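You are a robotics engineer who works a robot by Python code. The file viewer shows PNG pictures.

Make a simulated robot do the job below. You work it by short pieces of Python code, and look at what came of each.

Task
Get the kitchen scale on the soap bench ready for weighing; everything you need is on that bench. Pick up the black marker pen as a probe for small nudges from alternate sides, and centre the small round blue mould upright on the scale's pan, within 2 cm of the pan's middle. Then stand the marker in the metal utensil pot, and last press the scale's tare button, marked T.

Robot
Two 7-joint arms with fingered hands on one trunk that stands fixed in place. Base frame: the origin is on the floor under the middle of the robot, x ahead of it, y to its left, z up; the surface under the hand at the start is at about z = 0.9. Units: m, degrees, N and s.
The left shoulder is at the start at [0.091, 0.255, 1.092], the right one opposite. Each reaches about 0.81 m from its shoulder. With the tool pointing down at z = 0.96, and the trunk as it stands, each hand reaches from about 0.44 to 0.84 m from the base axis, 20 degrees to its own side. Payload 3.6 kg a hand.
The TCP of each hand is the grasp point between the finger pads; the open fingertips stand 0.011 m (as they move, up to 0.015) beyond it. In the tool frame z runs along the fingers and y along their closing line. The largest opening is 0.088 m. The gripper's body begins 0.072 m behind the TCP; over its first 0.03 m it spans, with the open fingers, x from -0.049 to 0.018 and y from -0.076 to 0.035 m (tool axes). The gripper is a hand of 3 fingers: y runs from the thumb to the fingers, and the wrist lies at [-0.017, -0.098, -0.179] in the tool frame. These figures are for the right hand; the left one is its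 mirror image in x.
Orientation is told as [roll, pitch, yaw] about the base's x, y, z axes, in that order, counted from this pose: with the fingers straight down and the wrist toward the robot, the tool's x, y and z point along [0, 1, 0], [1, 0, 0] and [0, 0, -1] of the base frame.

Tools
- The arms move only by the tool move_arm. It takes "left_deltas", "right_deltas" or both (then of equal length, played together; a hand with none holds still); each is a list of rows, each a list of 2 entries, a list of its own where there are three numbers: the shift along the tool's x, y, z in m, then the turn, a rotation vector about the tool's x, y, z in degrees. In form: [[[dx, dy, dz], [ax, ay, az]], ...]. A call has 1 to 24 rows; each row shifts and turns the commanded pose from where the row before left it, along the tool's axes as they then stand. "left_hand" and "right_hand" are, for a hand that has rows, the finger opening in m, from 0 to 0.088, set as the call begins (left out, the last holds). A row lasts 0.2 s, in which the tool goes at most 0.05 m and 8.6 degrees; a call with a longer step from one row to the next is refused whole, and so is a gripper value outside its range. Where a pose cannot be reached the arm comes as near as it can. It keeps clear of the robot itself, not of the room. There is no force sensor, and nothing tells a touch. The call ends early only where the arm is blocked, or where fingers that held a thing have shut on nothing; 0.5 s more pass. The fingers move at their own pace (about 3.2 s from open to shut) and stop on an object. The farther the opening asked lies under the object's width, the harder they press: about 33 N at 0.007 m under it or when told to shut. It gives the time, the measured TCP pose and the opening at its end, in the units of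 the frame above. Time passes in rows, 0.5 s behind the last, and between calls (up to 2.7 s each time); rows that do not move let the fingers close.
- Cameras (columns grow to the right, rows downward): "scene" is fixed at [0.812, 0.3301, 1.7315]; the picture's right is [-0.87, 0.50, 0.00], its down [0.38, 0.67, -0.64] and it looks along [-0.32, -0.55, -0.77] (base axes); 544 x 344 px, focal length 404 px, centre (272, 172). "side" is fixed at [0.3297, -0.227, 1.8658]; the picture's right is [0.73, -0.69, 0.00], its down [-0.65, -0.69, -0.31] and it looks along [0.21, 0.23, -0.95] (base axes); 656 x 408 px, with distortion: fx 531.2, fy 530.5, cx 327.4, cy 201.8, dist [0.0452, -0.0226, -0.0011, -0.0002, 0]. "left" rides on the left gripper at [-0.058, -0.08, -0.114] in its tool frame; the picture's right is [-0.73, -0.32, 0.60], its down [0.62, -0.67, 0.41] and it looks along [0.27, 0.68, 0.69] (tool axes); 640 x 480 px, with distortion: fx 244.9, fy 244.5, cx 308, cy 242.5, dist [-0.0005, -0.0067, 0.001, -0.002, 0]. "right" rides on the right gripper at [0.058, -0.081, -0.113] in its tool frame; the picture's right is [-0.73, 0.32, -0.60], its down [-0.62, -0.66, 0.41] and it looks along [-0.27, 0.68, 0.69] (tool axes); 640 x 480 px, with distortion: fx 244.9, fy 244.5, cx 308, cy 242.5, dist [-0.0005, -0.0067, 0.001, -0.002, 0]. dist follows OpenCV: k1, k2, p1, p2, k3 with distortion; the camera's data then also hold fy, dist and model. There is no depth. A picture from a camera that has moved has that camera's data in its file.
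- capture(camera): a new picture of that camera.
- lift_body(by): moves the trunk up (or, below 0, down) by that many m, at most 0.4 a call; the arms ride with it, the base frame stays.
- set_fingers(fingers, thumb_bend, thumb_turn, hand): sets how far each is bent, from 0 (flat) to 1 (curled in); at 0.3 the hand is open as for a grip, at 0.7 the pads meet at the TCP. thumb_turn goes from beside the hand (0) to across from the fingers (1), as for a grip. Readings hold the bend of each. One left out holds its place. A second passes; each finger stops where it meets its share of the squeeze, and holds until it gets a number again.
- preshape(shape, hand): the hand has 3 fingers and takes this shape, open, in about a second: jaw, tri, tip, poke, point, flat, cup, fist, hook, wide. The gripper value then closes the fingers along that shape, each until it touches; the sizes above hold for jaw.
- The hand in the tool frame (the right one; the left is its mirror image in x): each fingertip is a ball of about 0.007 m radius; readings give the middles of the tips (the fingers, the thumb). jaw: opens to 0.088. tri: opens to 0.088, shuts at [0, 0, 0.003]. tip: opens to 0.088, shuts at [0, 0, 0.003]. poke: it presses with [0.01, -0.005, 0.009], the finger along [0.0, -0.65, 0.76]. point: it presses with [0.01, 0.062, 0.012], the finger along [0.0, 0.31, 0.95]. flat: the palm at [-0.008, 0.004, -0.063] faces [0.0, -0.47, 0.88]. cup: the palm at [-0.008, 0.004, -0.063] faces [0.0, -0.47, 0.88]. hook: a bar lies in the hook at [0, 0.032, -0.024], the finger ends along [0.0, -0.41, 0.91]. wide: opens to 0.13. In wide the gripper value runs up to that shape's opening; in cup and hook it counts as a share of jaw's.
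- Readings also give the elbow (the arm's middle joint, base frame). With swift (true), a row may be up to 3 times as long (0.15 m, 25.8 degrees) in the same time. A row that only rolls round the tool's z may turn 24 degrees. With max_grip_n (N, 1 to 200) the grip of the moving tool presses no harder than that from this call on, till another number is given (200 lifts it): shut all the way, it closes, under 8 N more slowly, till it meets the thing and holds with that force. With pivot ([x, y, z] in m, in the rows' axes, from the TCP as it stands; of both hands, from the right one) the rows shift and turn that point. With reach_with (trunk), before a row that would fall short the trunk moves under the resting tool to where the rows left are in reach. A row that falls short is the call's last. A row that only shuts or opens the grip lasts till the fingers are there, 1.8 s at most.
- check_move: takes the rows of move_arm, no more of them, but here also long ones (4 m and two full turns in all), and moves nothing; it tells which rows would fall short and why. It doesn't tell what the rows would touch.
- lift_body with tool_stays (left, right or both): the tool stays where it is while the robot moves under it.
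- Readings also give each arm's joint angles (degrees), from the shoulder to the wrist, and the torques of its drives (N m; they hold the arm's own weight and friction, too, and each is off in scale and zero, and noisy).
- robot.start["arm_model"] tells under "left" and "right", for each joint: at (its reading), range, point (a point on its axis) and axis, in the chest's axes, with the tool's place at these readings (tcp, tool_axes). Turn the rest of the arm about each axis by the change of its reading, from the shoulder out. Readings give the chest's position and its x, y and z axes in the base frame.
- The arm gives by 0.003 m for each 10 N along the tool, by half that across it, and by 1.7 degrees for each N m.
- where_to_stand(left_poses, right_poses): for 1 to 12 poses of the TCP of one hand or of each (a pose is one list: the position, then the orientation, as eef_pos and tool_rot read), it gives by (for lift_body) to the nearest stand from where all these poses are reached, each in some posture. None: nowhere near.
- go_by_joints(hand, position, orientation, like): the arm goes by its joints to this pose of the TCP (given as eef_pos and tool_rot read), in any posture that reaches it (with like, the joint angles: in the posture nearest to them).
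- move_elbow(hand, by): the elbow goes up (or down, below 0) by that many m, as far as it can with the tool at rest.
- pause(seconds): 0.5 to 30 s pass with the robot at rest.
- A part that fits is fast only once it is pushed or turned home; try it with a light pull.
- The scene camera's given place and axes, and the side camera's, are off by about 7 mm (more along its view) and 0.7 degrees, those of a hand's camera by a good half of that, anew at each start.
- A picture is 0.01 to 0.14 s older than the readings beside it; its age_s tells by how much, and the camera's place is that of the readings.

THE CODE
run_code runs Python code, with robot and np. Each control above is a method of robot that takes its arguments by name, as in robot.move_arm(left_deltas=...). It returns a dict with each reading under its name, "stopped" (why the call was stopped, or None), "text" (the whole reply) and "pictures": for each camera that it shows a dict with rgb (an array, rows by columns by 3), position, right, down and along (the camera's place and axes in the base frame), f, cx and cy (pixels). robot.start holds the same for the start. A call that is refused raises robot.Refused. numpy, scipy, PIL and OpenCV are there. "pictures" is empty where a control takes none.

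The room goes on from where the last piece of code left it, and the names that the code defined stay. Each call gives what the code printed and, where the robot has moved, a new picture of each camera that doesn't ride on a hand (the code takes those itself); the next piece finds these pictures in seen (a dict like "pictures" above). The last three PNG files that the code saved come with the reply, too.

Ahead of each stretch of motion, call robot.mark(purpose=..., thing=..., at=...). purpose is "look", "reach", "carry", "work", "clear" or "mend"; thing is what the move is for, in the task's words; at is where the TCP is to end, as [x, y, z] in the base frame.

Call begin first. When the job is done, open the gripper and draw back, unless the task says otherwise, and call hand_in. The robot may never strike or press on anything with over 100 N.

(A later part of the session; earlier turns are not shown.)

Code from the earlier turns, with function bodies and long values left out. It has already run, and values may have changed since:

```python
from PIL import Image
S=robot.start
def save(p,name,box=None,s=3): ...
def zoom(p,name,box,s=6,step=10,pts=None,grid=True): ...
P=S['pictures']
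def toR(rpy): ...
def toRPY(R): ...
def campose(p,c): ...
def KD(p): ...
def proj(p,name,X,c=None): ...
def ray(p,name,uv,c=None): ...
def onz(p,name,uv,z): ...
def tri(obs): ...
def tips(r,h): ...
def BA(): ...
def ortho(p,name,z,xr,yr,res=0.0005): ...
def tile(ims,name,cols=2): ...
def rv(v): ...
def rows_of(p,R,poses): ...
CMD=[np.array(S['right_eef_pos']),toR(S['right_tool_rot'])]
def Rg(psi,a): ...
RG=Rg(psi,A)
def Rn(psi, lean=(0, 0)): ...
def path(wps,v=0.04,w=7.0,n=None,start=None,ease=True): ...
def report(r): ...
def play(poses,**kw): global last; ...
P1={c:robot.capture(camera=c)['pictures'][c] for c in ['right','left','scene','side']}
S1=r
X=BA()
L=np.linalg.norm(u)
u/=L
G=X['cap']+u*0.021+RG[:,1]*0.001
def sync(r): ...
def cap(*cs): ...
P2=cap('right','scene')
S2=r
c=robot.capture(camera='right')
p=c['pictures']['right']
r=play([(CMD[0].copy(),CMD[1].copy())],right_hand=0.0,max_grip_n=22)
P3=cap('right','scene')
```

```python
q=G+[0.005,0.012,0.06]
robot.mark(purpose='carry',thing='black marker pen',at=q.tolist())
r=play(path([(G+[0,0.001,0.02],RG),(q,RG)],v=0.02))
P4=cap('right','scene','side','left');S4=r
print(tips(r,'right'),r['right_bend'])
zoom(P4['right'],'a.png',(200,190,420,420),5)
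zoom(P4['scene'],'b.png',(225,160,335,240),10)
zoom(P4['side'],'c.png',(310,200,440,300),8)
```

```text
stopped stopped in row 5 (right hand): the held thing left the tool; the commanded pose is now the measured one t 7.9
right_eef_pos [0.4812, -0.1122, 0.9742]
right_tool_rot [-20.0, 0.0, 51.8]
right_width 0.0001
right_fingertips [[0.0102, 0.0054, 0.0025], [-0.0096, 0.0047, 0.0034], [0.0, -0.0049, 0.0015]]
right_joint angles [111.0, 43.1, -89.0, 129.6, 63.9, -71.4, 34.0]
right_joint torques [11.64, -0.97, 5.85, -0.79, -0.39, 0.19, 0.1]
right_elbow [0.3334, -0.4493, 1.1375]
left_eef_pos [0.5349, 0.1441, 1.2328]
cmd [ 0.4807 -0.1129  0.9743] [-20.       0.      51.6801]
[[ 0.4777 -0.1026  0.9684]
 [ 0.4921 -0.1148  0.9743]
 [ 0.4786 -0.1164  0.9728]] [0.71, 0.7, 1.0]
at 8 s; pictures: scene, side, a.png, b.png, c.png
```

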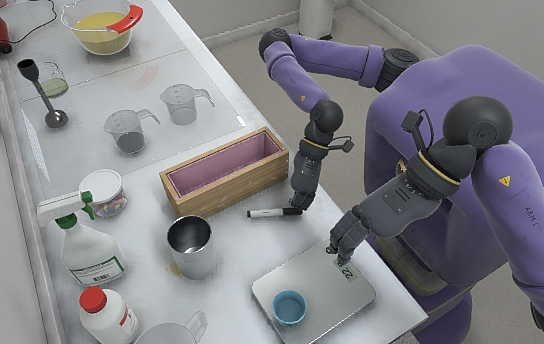

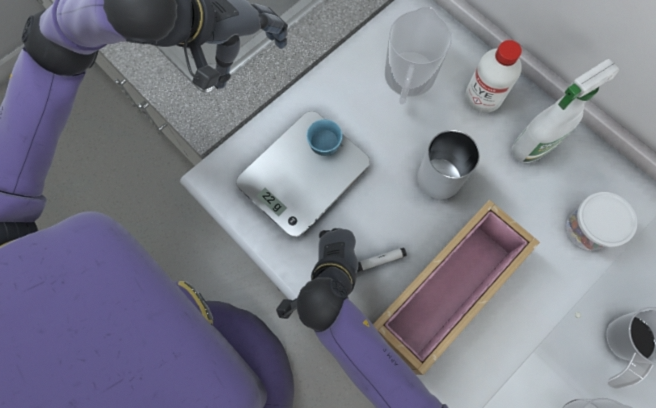

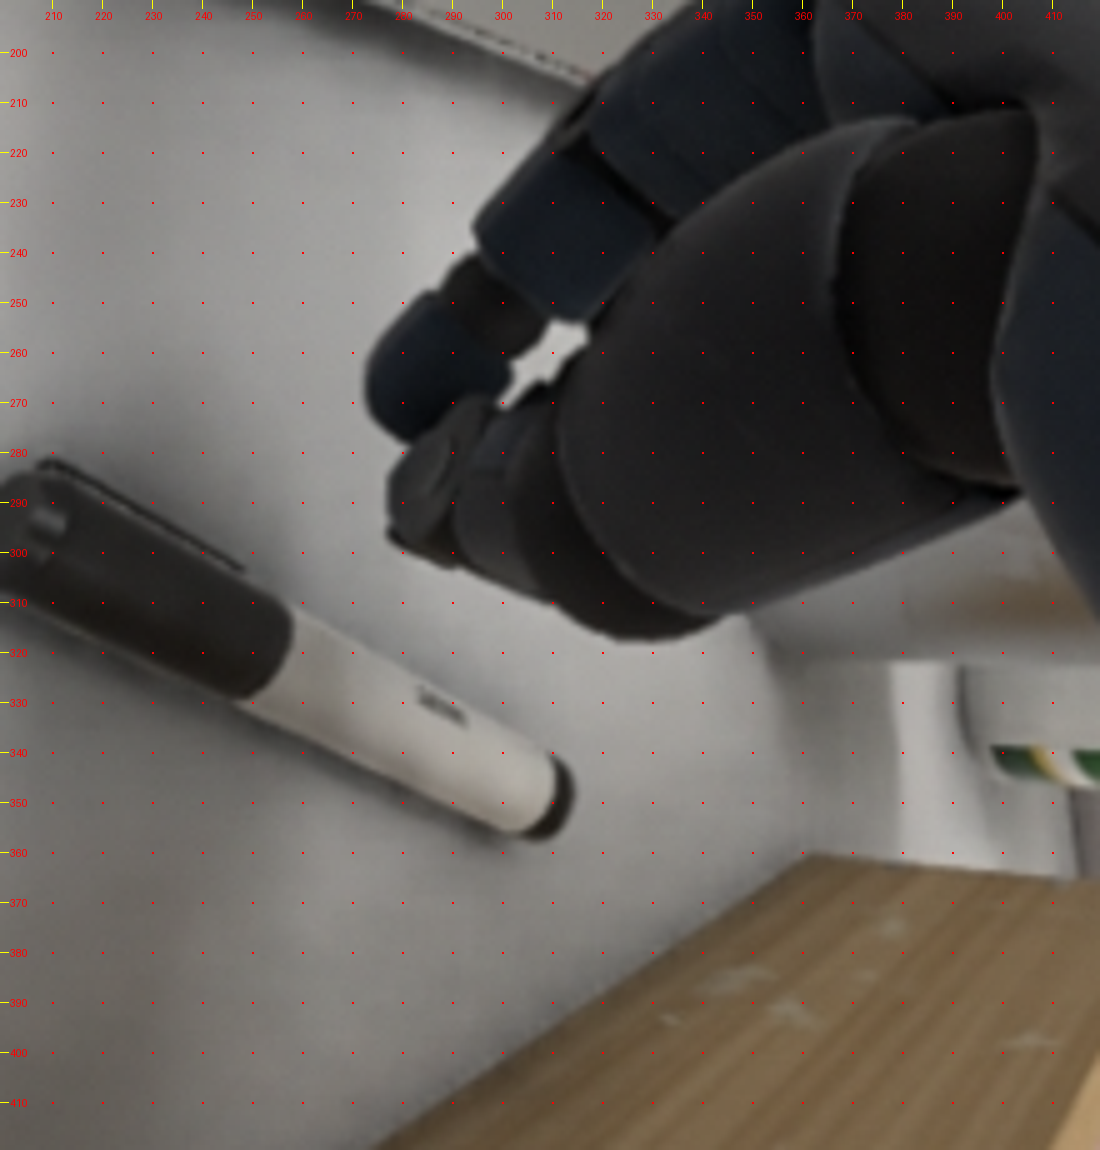

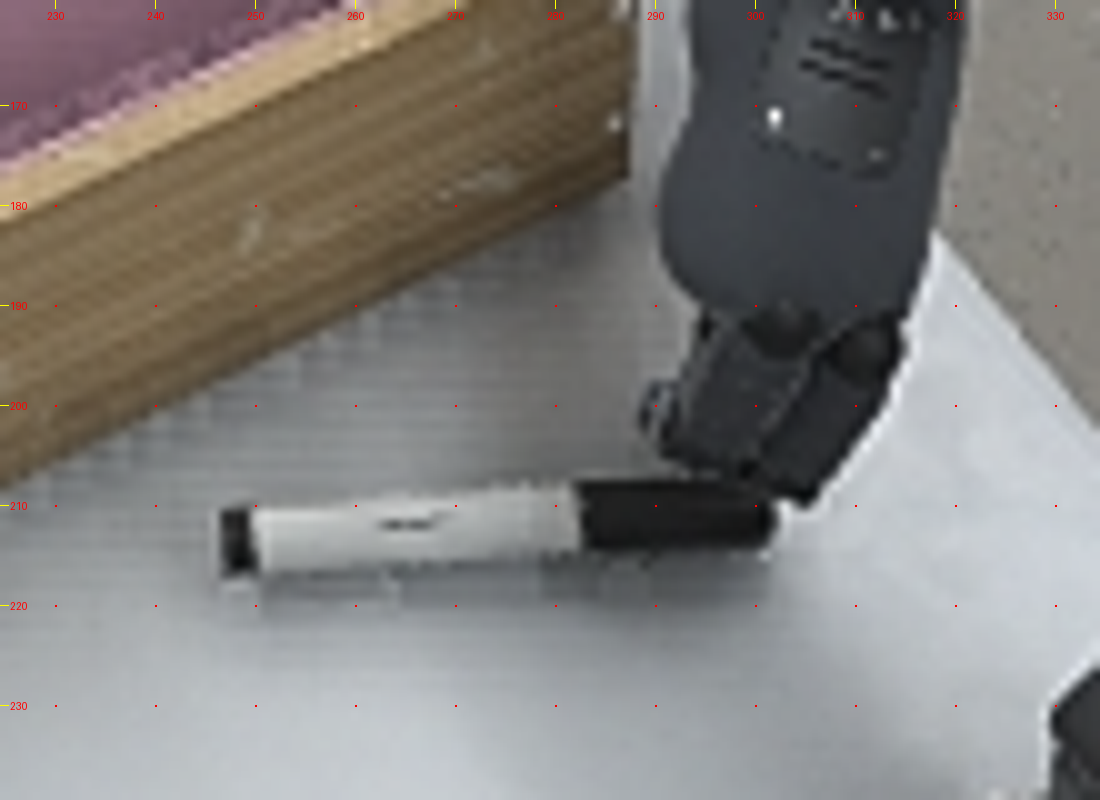

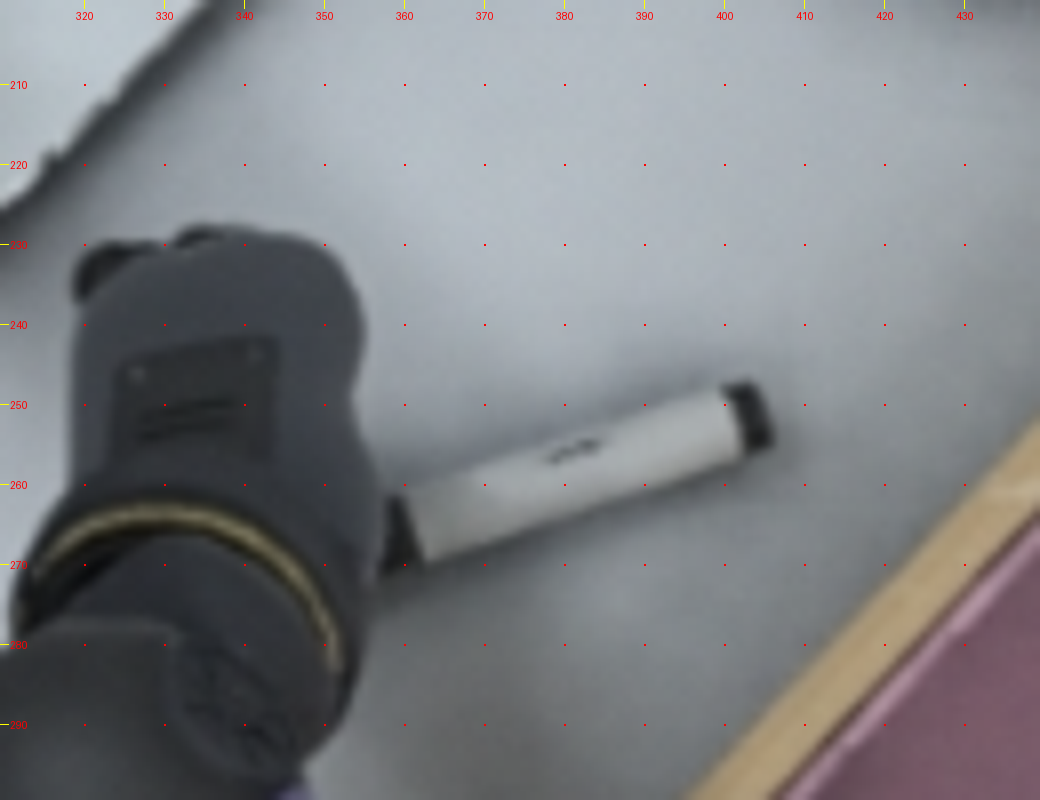

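```python
zoom(P4['right'],'a.png',(180,265,330,375),8)
tile([ortho(p,c,0.9088,(0.42,0.62),(-0.22,-0.08),0.0003) for p,c in [(P4['side'],'side'),(P4['scene'],'scene'),(P4['right'],'right')]],'c.png',3)
print(onz(P4['scene'],'scene',[(302,210.8),(282.2,211.2),(246.5,213.5)],0.9085))
print(onz(P4['side'],'side',[(361,265.7),(405.3,251)],0.9085))
```

```text
[[ 0.4585 -0.1134  0.9085]
 [ 0.5008 -0.1367  0.9085]
 [ 0.5792 -0.1745  0.9085]]
[[ 0.5013 -0.1376  0.9085]
 [ 0.5797 -0.1747  0.9085]]
at 8 s; pictures: a.png, c.png
```

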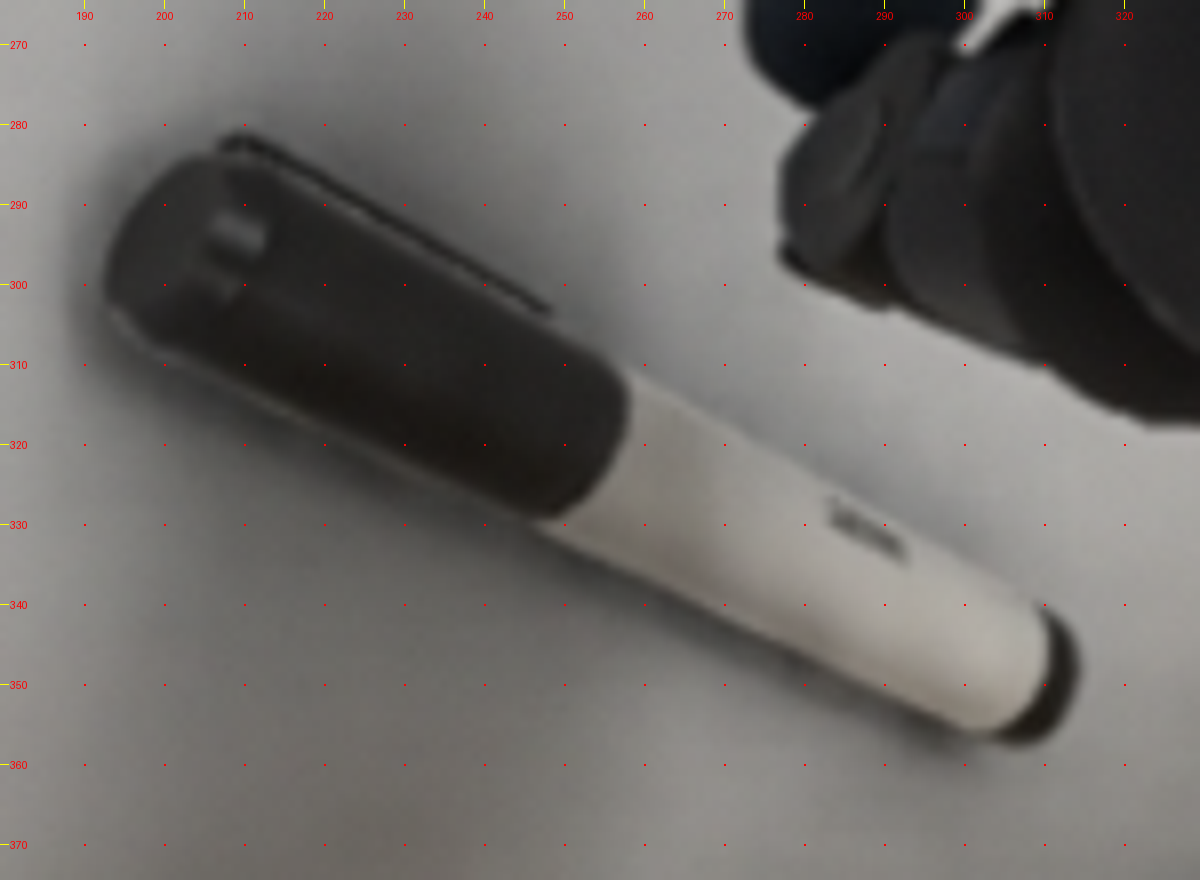

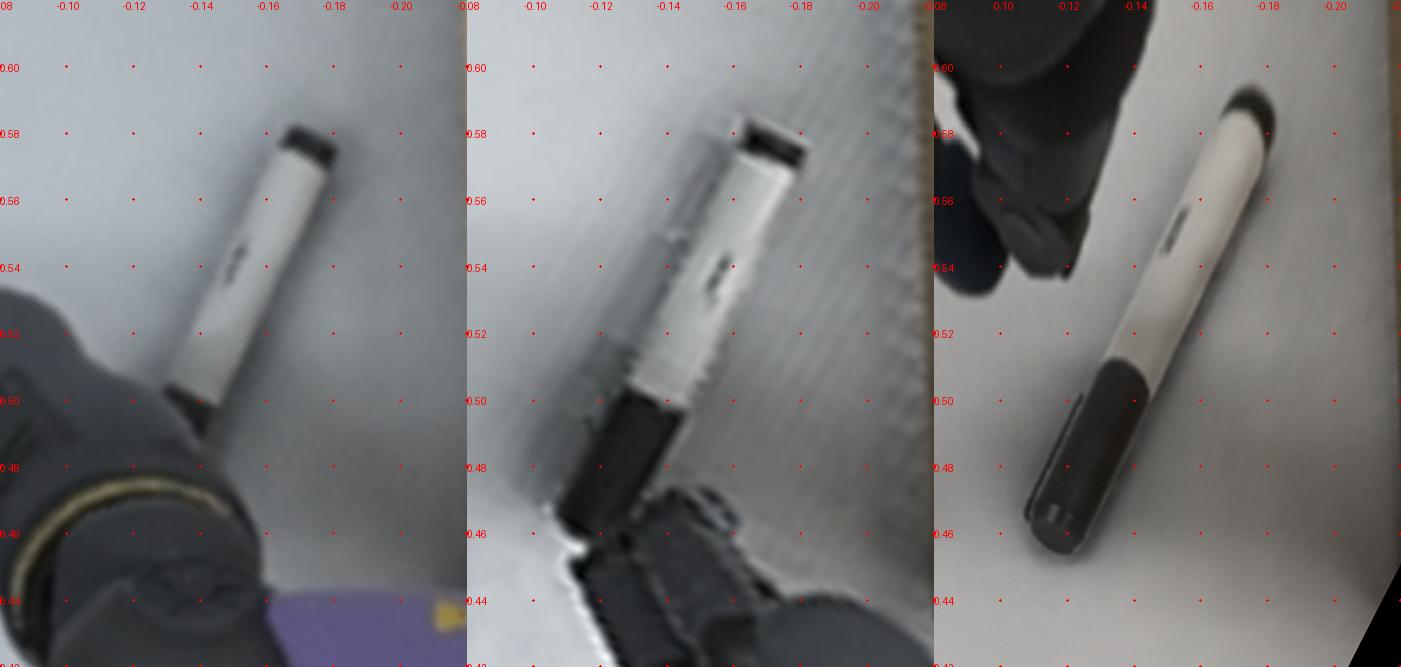

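```python
capE=np.array([0.4578,-0.1162,0.9088]);tailE=np.array([0.5795,-0.1746,0.9088])
u=tailE-capE;L=np.linalg.norm(u);u/=L
psi=np.degrees(np.arctan2(u[1],u[0]))+90;A=2
RG=Rg(psi,A)
G=capE+u*0.021+RG[:,1]*0.0005;G[2]=0.9115
CMD[0]=np.array(S4['right_eef_pos']);CMD[1]=toR(S4['right_tool_rot'])
robot.mark(purpose='mend',thing='black marker pen',at=G.tolist())
poses=path([(G+[0,0,0.028],RG)],n=7,ease=False)+[(G+[0,0,h],RG) for h in (0.02,0.012,0.005,0.0)]
r=play(poses,right_hand=0.038)
P5=cap('right','scene');S5=r
print(tips(r,'right'))
zoom(P5['right'],'a.png',(200,190,420,420),5,pts=proj(P5['right'],'right',np.array([capE,tailE,X['bFLb']]+list(tips(r,'right')))))
zoom(P5['scene'],'b.png',(225,120,345,240),8,pts=proj(P5['scene'],'scene',tips(r,'right')))
```

```text
stopped None t 10.6
right_eef_pos [0.476, -0.1259, 0.912]
right_tool_rot [-1.8, -0.1, 64.3]
right_width 0.0381
right_fingertips [[0.0101, 0.0263, 0.0032], [-0.0098, 0.0262, 0.0034], [0.0002, -0.0271, 0.0021]]
right_joint angles [99.2, 50.6, -88.1, 120.2, 83.7, -54.4, 6.4]
right_joint torques [10.11, 0.46, 5.24, 0.18, 0.01, 0.1, -0.03]
right_elbow [0.3161, -0.478, 1.0943]
left_eef_pos [0.5348, 0.1438, 1.2329]
cmd [ 0.4769 -0.1248  0.9115] [-2.      0.     64.3651]
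[[ 0.4784 -0.0979  0.9085]
 [ 0.4963 -0.1066  0.909 ]
 [ 0.4641 -0.1503  0.9098]]
at 11 s; pictures: scene, side, a.png, b.png
```

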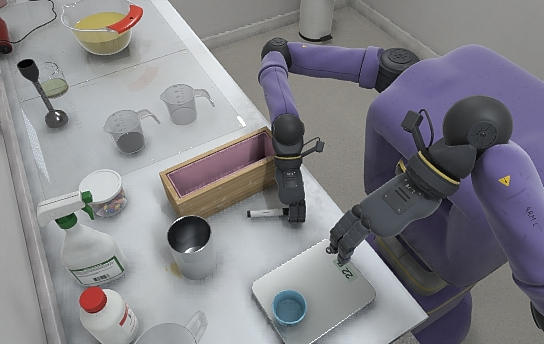

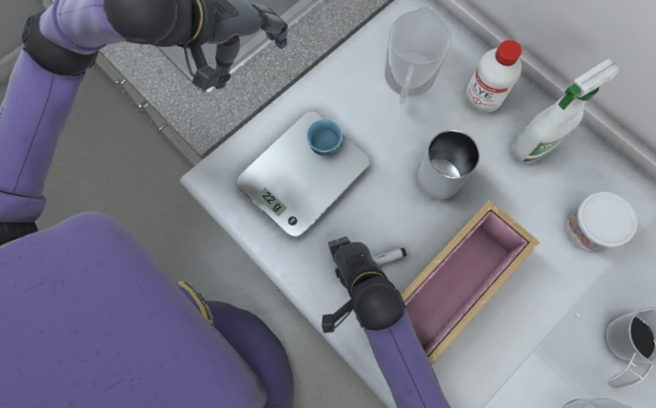

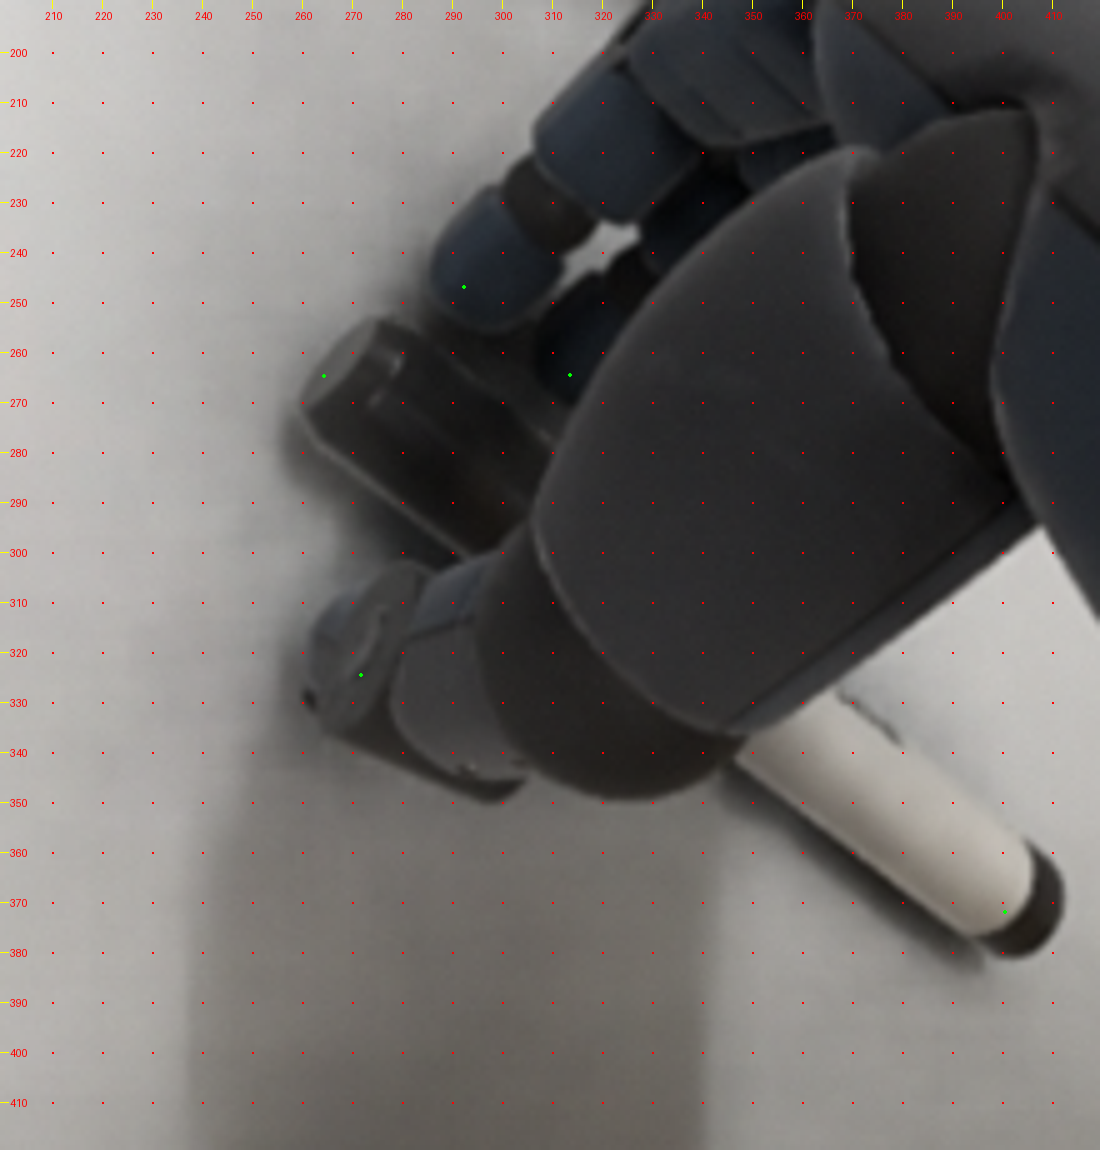

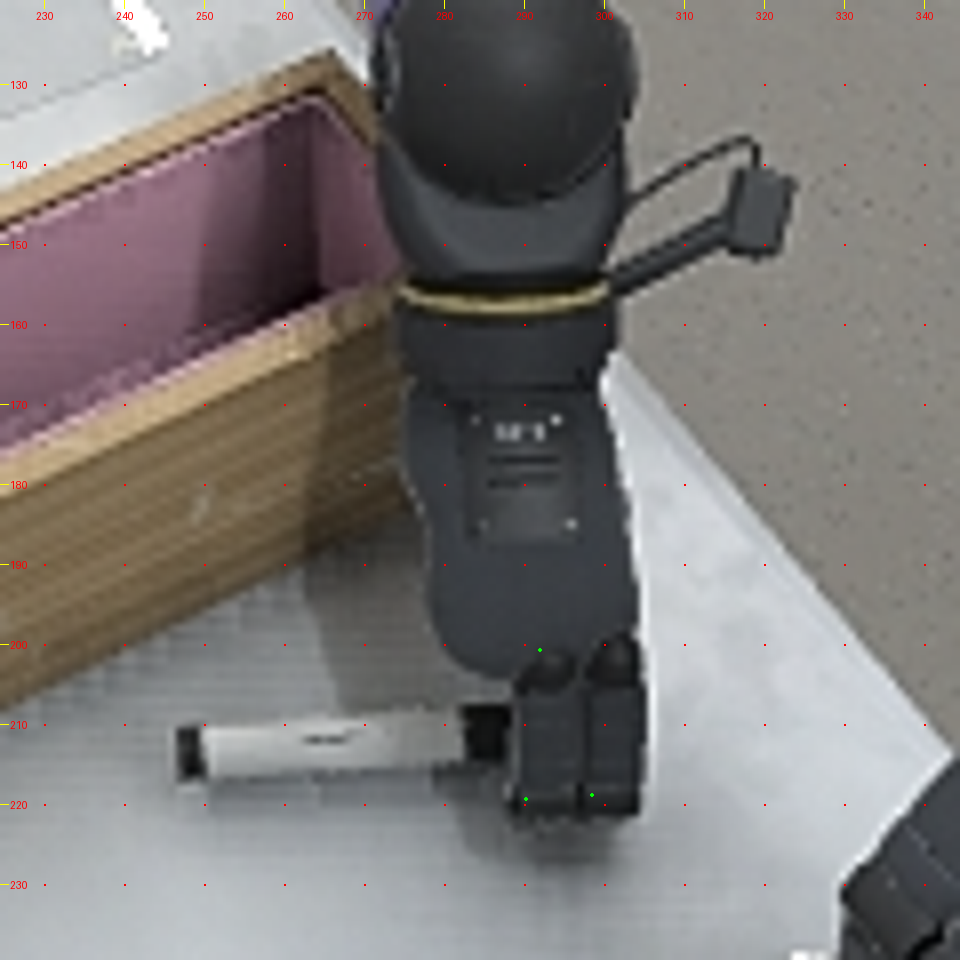

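```python
r=play([(CMD[0].copy(),CMD[1].copy())],right_hand=0.0,max_grip_n=18)
P6=cap('right','scene');S6=r
print(tips(r,'right'),r['right_bend'])
zoom(P6['right'],'a.png',(200,190,440,420),5,pts=proj(P6['right'],'right',np.array([capE,tailE]+list(tips(r,'right')))))
```

```text
stopped None t 12.4
right_eef_pos [0.4761, -0.1257, 0.9121]
right_tool_rot [-1.8, -0.1, 64.3]
right_width 0.0141
right_fingertips [[0.0101, 0.013, 0.0027], [-0.0096, 0.0126, 0.0028], [0.0001, -0.0169, 0.0014]]
right_joint angles [99.2, 50.5, -88.1, 120.1, 83.8, -54.4, 6.4]
right_joint torques [10.44, 0.38, 5.1, 0.47, -0.06, 0.13, 0.03]
right_elbow [0.3161, -0.478, 1.0943]
left_eef_pos [0.5348, 0.1439, 1.2328]
cmd [ 0.4769 -0.1248  0.9115] [-2.      0.     64.3651]
[[ 0.4727 -0.1096  0.9091]
 [ 0.4903 -0.1185  0.9096]
 [ 0.4687 -0.1409  0.9107]] [0.65, 0.62, 1.0]
at 12 s; pictures: scene, side, a.png
```

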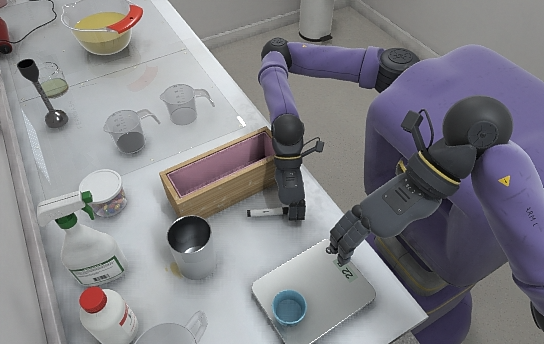

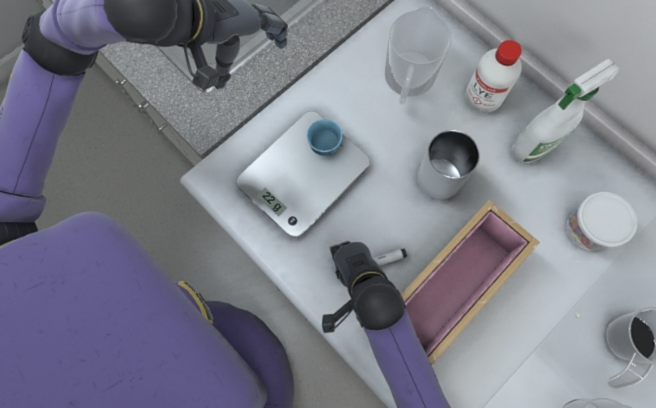

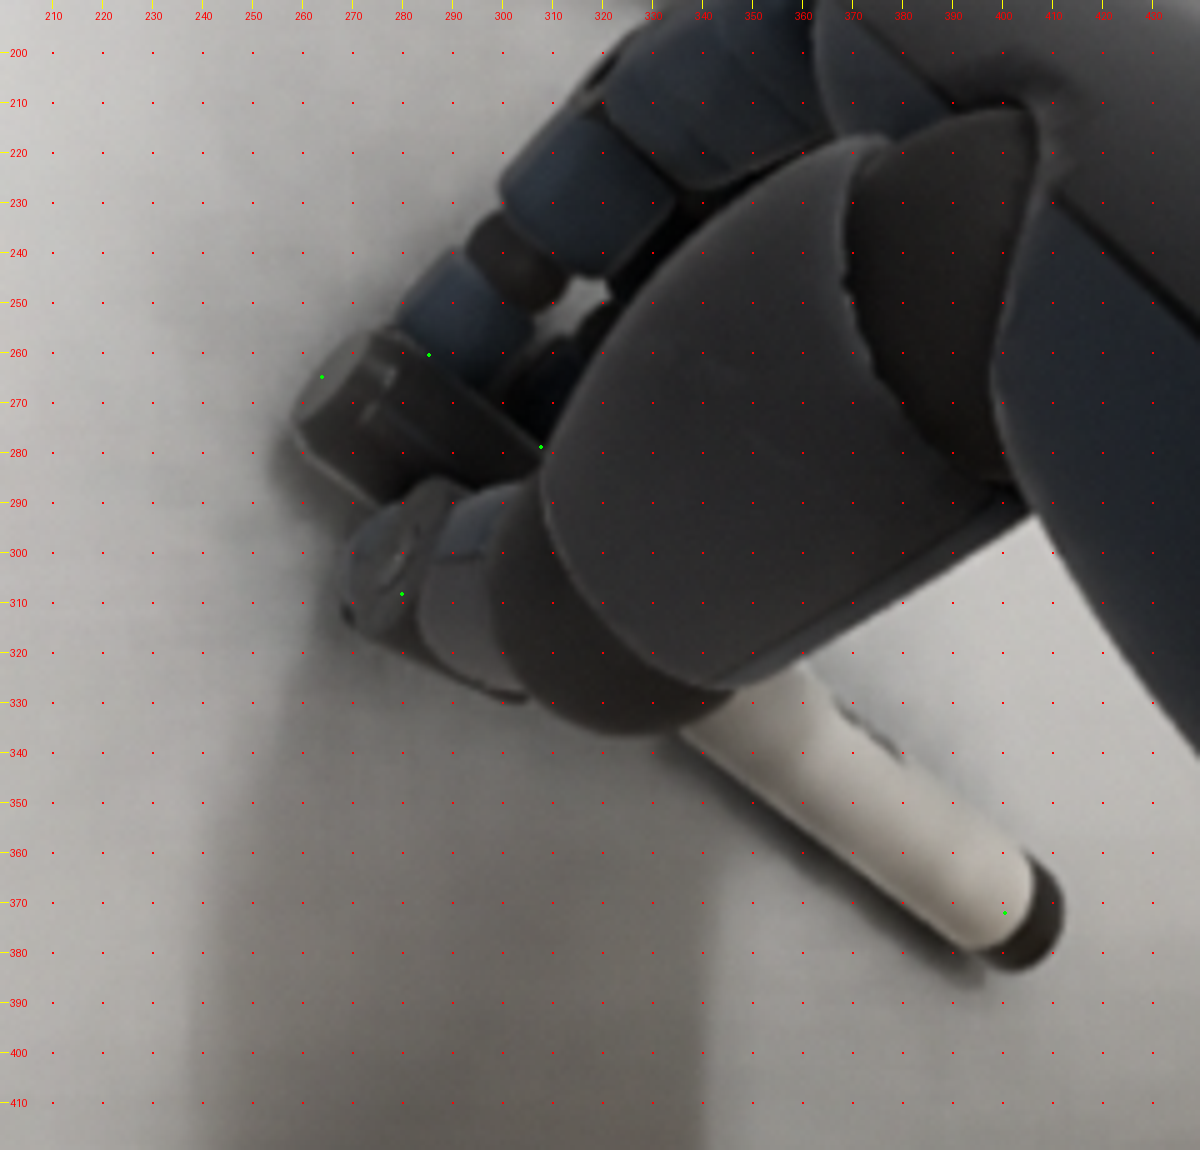

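```python
q=G+[0.003,0.008,0.04]
robot.mark(purpose='carry',thing='black marker pen',at=q.tolist())
r=play(path([(G+[0,0.001,0.015],RG),(q,RG)],v=0.018))
P7=cap('right','scene','side','left');S7=r
print(tips(r,'right'),r['right_bend'])
zoom(P7['right'],'a.png',(200,190,440,420),5)
zoom(P7['scene'],'b.png',(225,160,335,240),10)
zoom(P7['side'],'c.png',(310,200,440,300),8)
```

```text
stopped None t 13.6
right_eef_pos [0.4793, -0.1179, 0.9524]
right_tool_rot [-1.7, 0.2, 64.4]
right_width 0.0137
right_fingertips [[0.0101, 0.013, 0.0027], [-0.0096, 0.0126, 0.0028], [0.0001, -0.0169, 0.0014]]
right_joint angles [104.5, 48.8, -86.5, 118.7, 89.2, -57.9, 6.8]
right_joint torques [12.1, -0.99, 6.42, -0.47, 0.04, 0.48, 0.01]
right_elbow [0.3165, -0.4714, 1.1083]
left_eef_pos [0.5349, 0.1438, 1.233]
cmd [ 0.4799 -0.1168  0.9515] [-2.      0.     64.3651]
[[ 0.4759 -0.1019  0.9494]
 [ 0.4935 -0.1107  0.9498]
 [ 0.4719 -0.1331  0.9511]] [0.65, 0.62, 1.0]
at 14 s; pictures: scene, side, a.png, b.png, c.png
```

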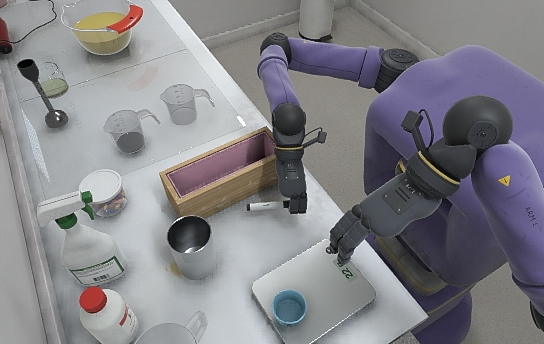

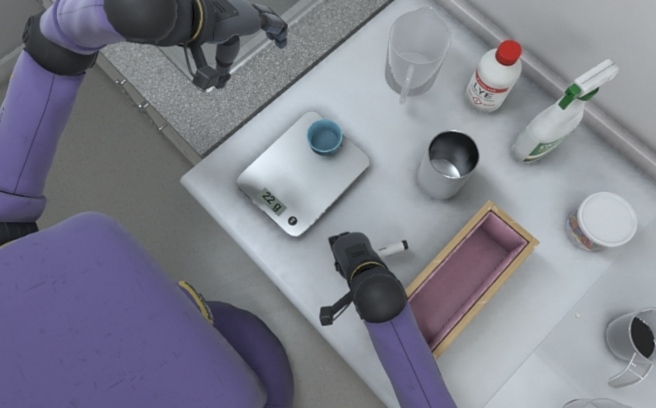

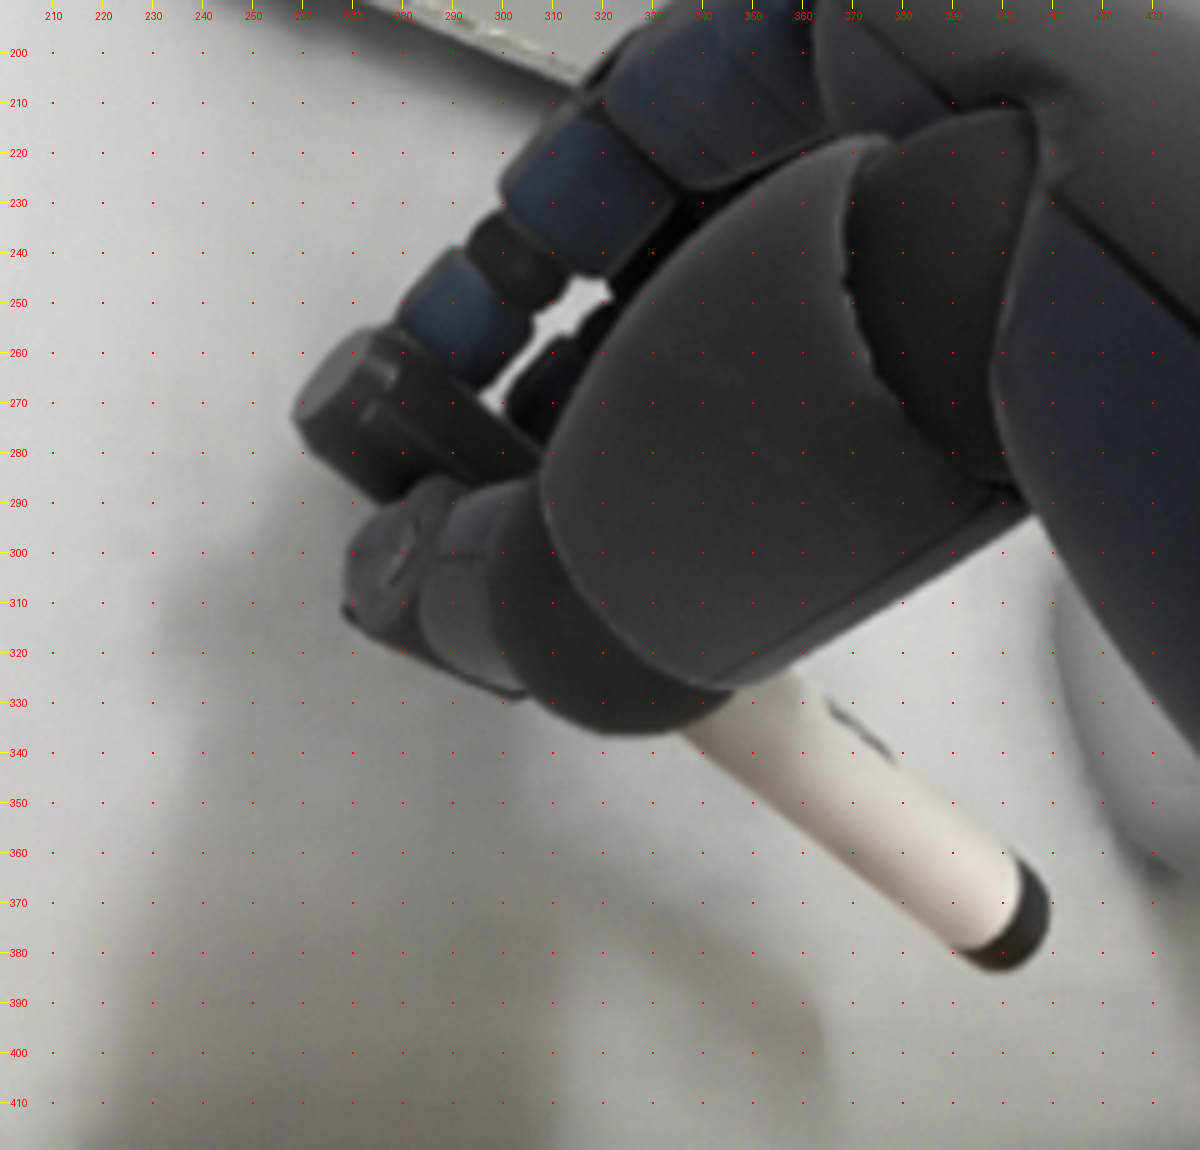

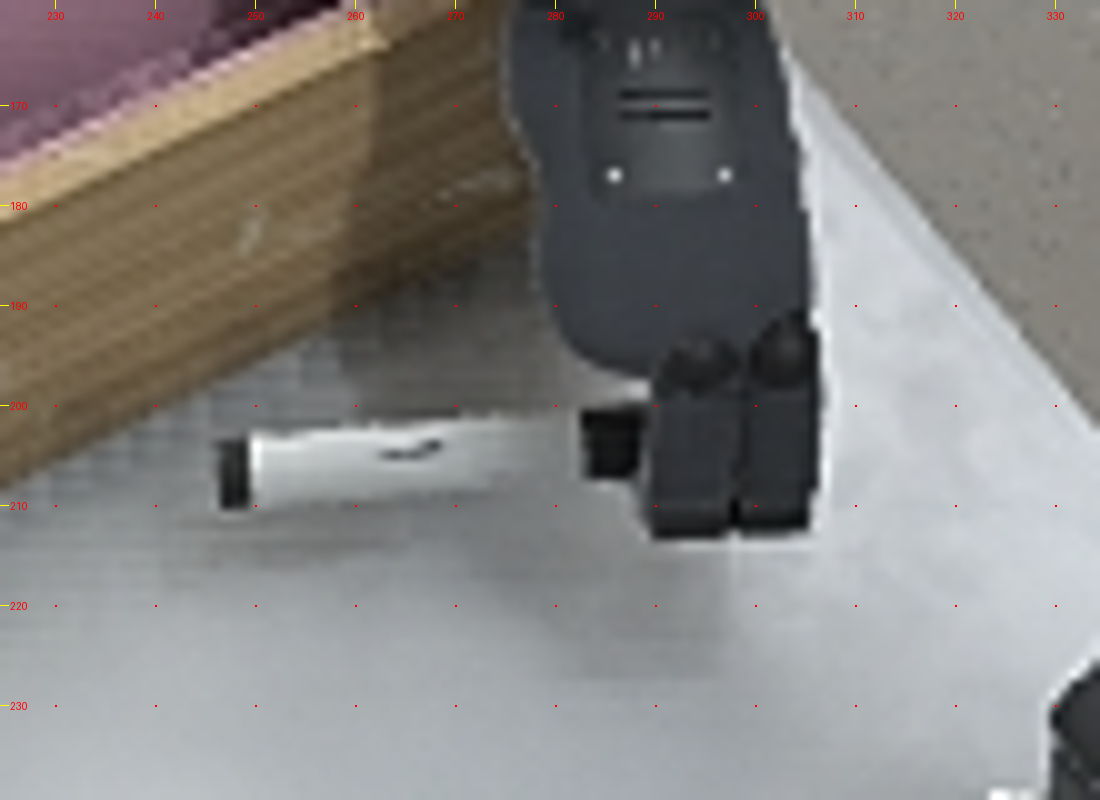

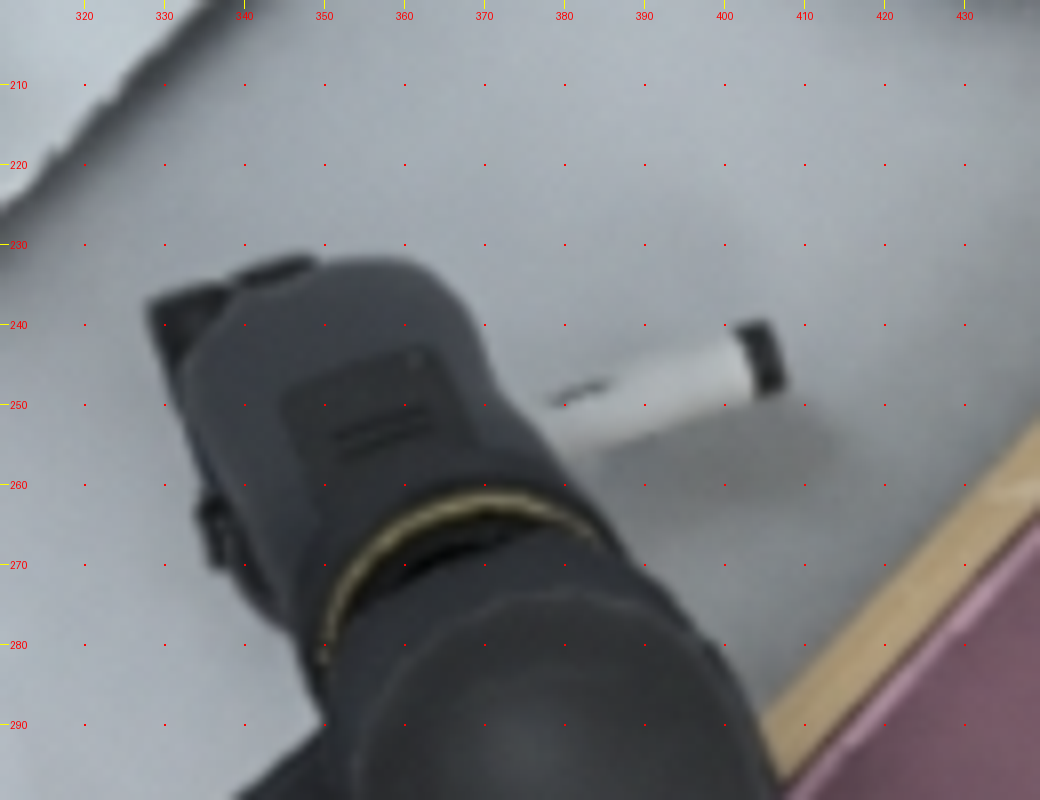

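```python
tip=tri([(P7['scene'],'scene',(246.2,207)),(P7['side'],'side',(406.8,243.6)),(P7['right'],'right',(401,373.5))])
def intool(r,x): return toR(r['right_tool_rot']).T@(x-np.array(r['right_eef_pos']))
TIP=intool(S7,tip);print(tip,TIP)
ims=[]
for c,box in [('scene',(120,290,220,344)),('side',(370,0,470,115)),('left',(305,135,405,230)),('right',(145,40,245,145))]:
    zoom(P[c],'a.png',box,7);ims.append(Image.open('a.png').copy())
tile(ims,'a.png',2)
tile([ortho(P7[c],c,0.9182,(0.42,0.70),(-0.05,0.19),0.0004) for c in ['side','left']],'b.png')
```

```text
[ 0.5817 -0.1689  0.9465] [-0.1141 -0.0018  0.0093]
at 14 s; pictures: a.png, b.png
```

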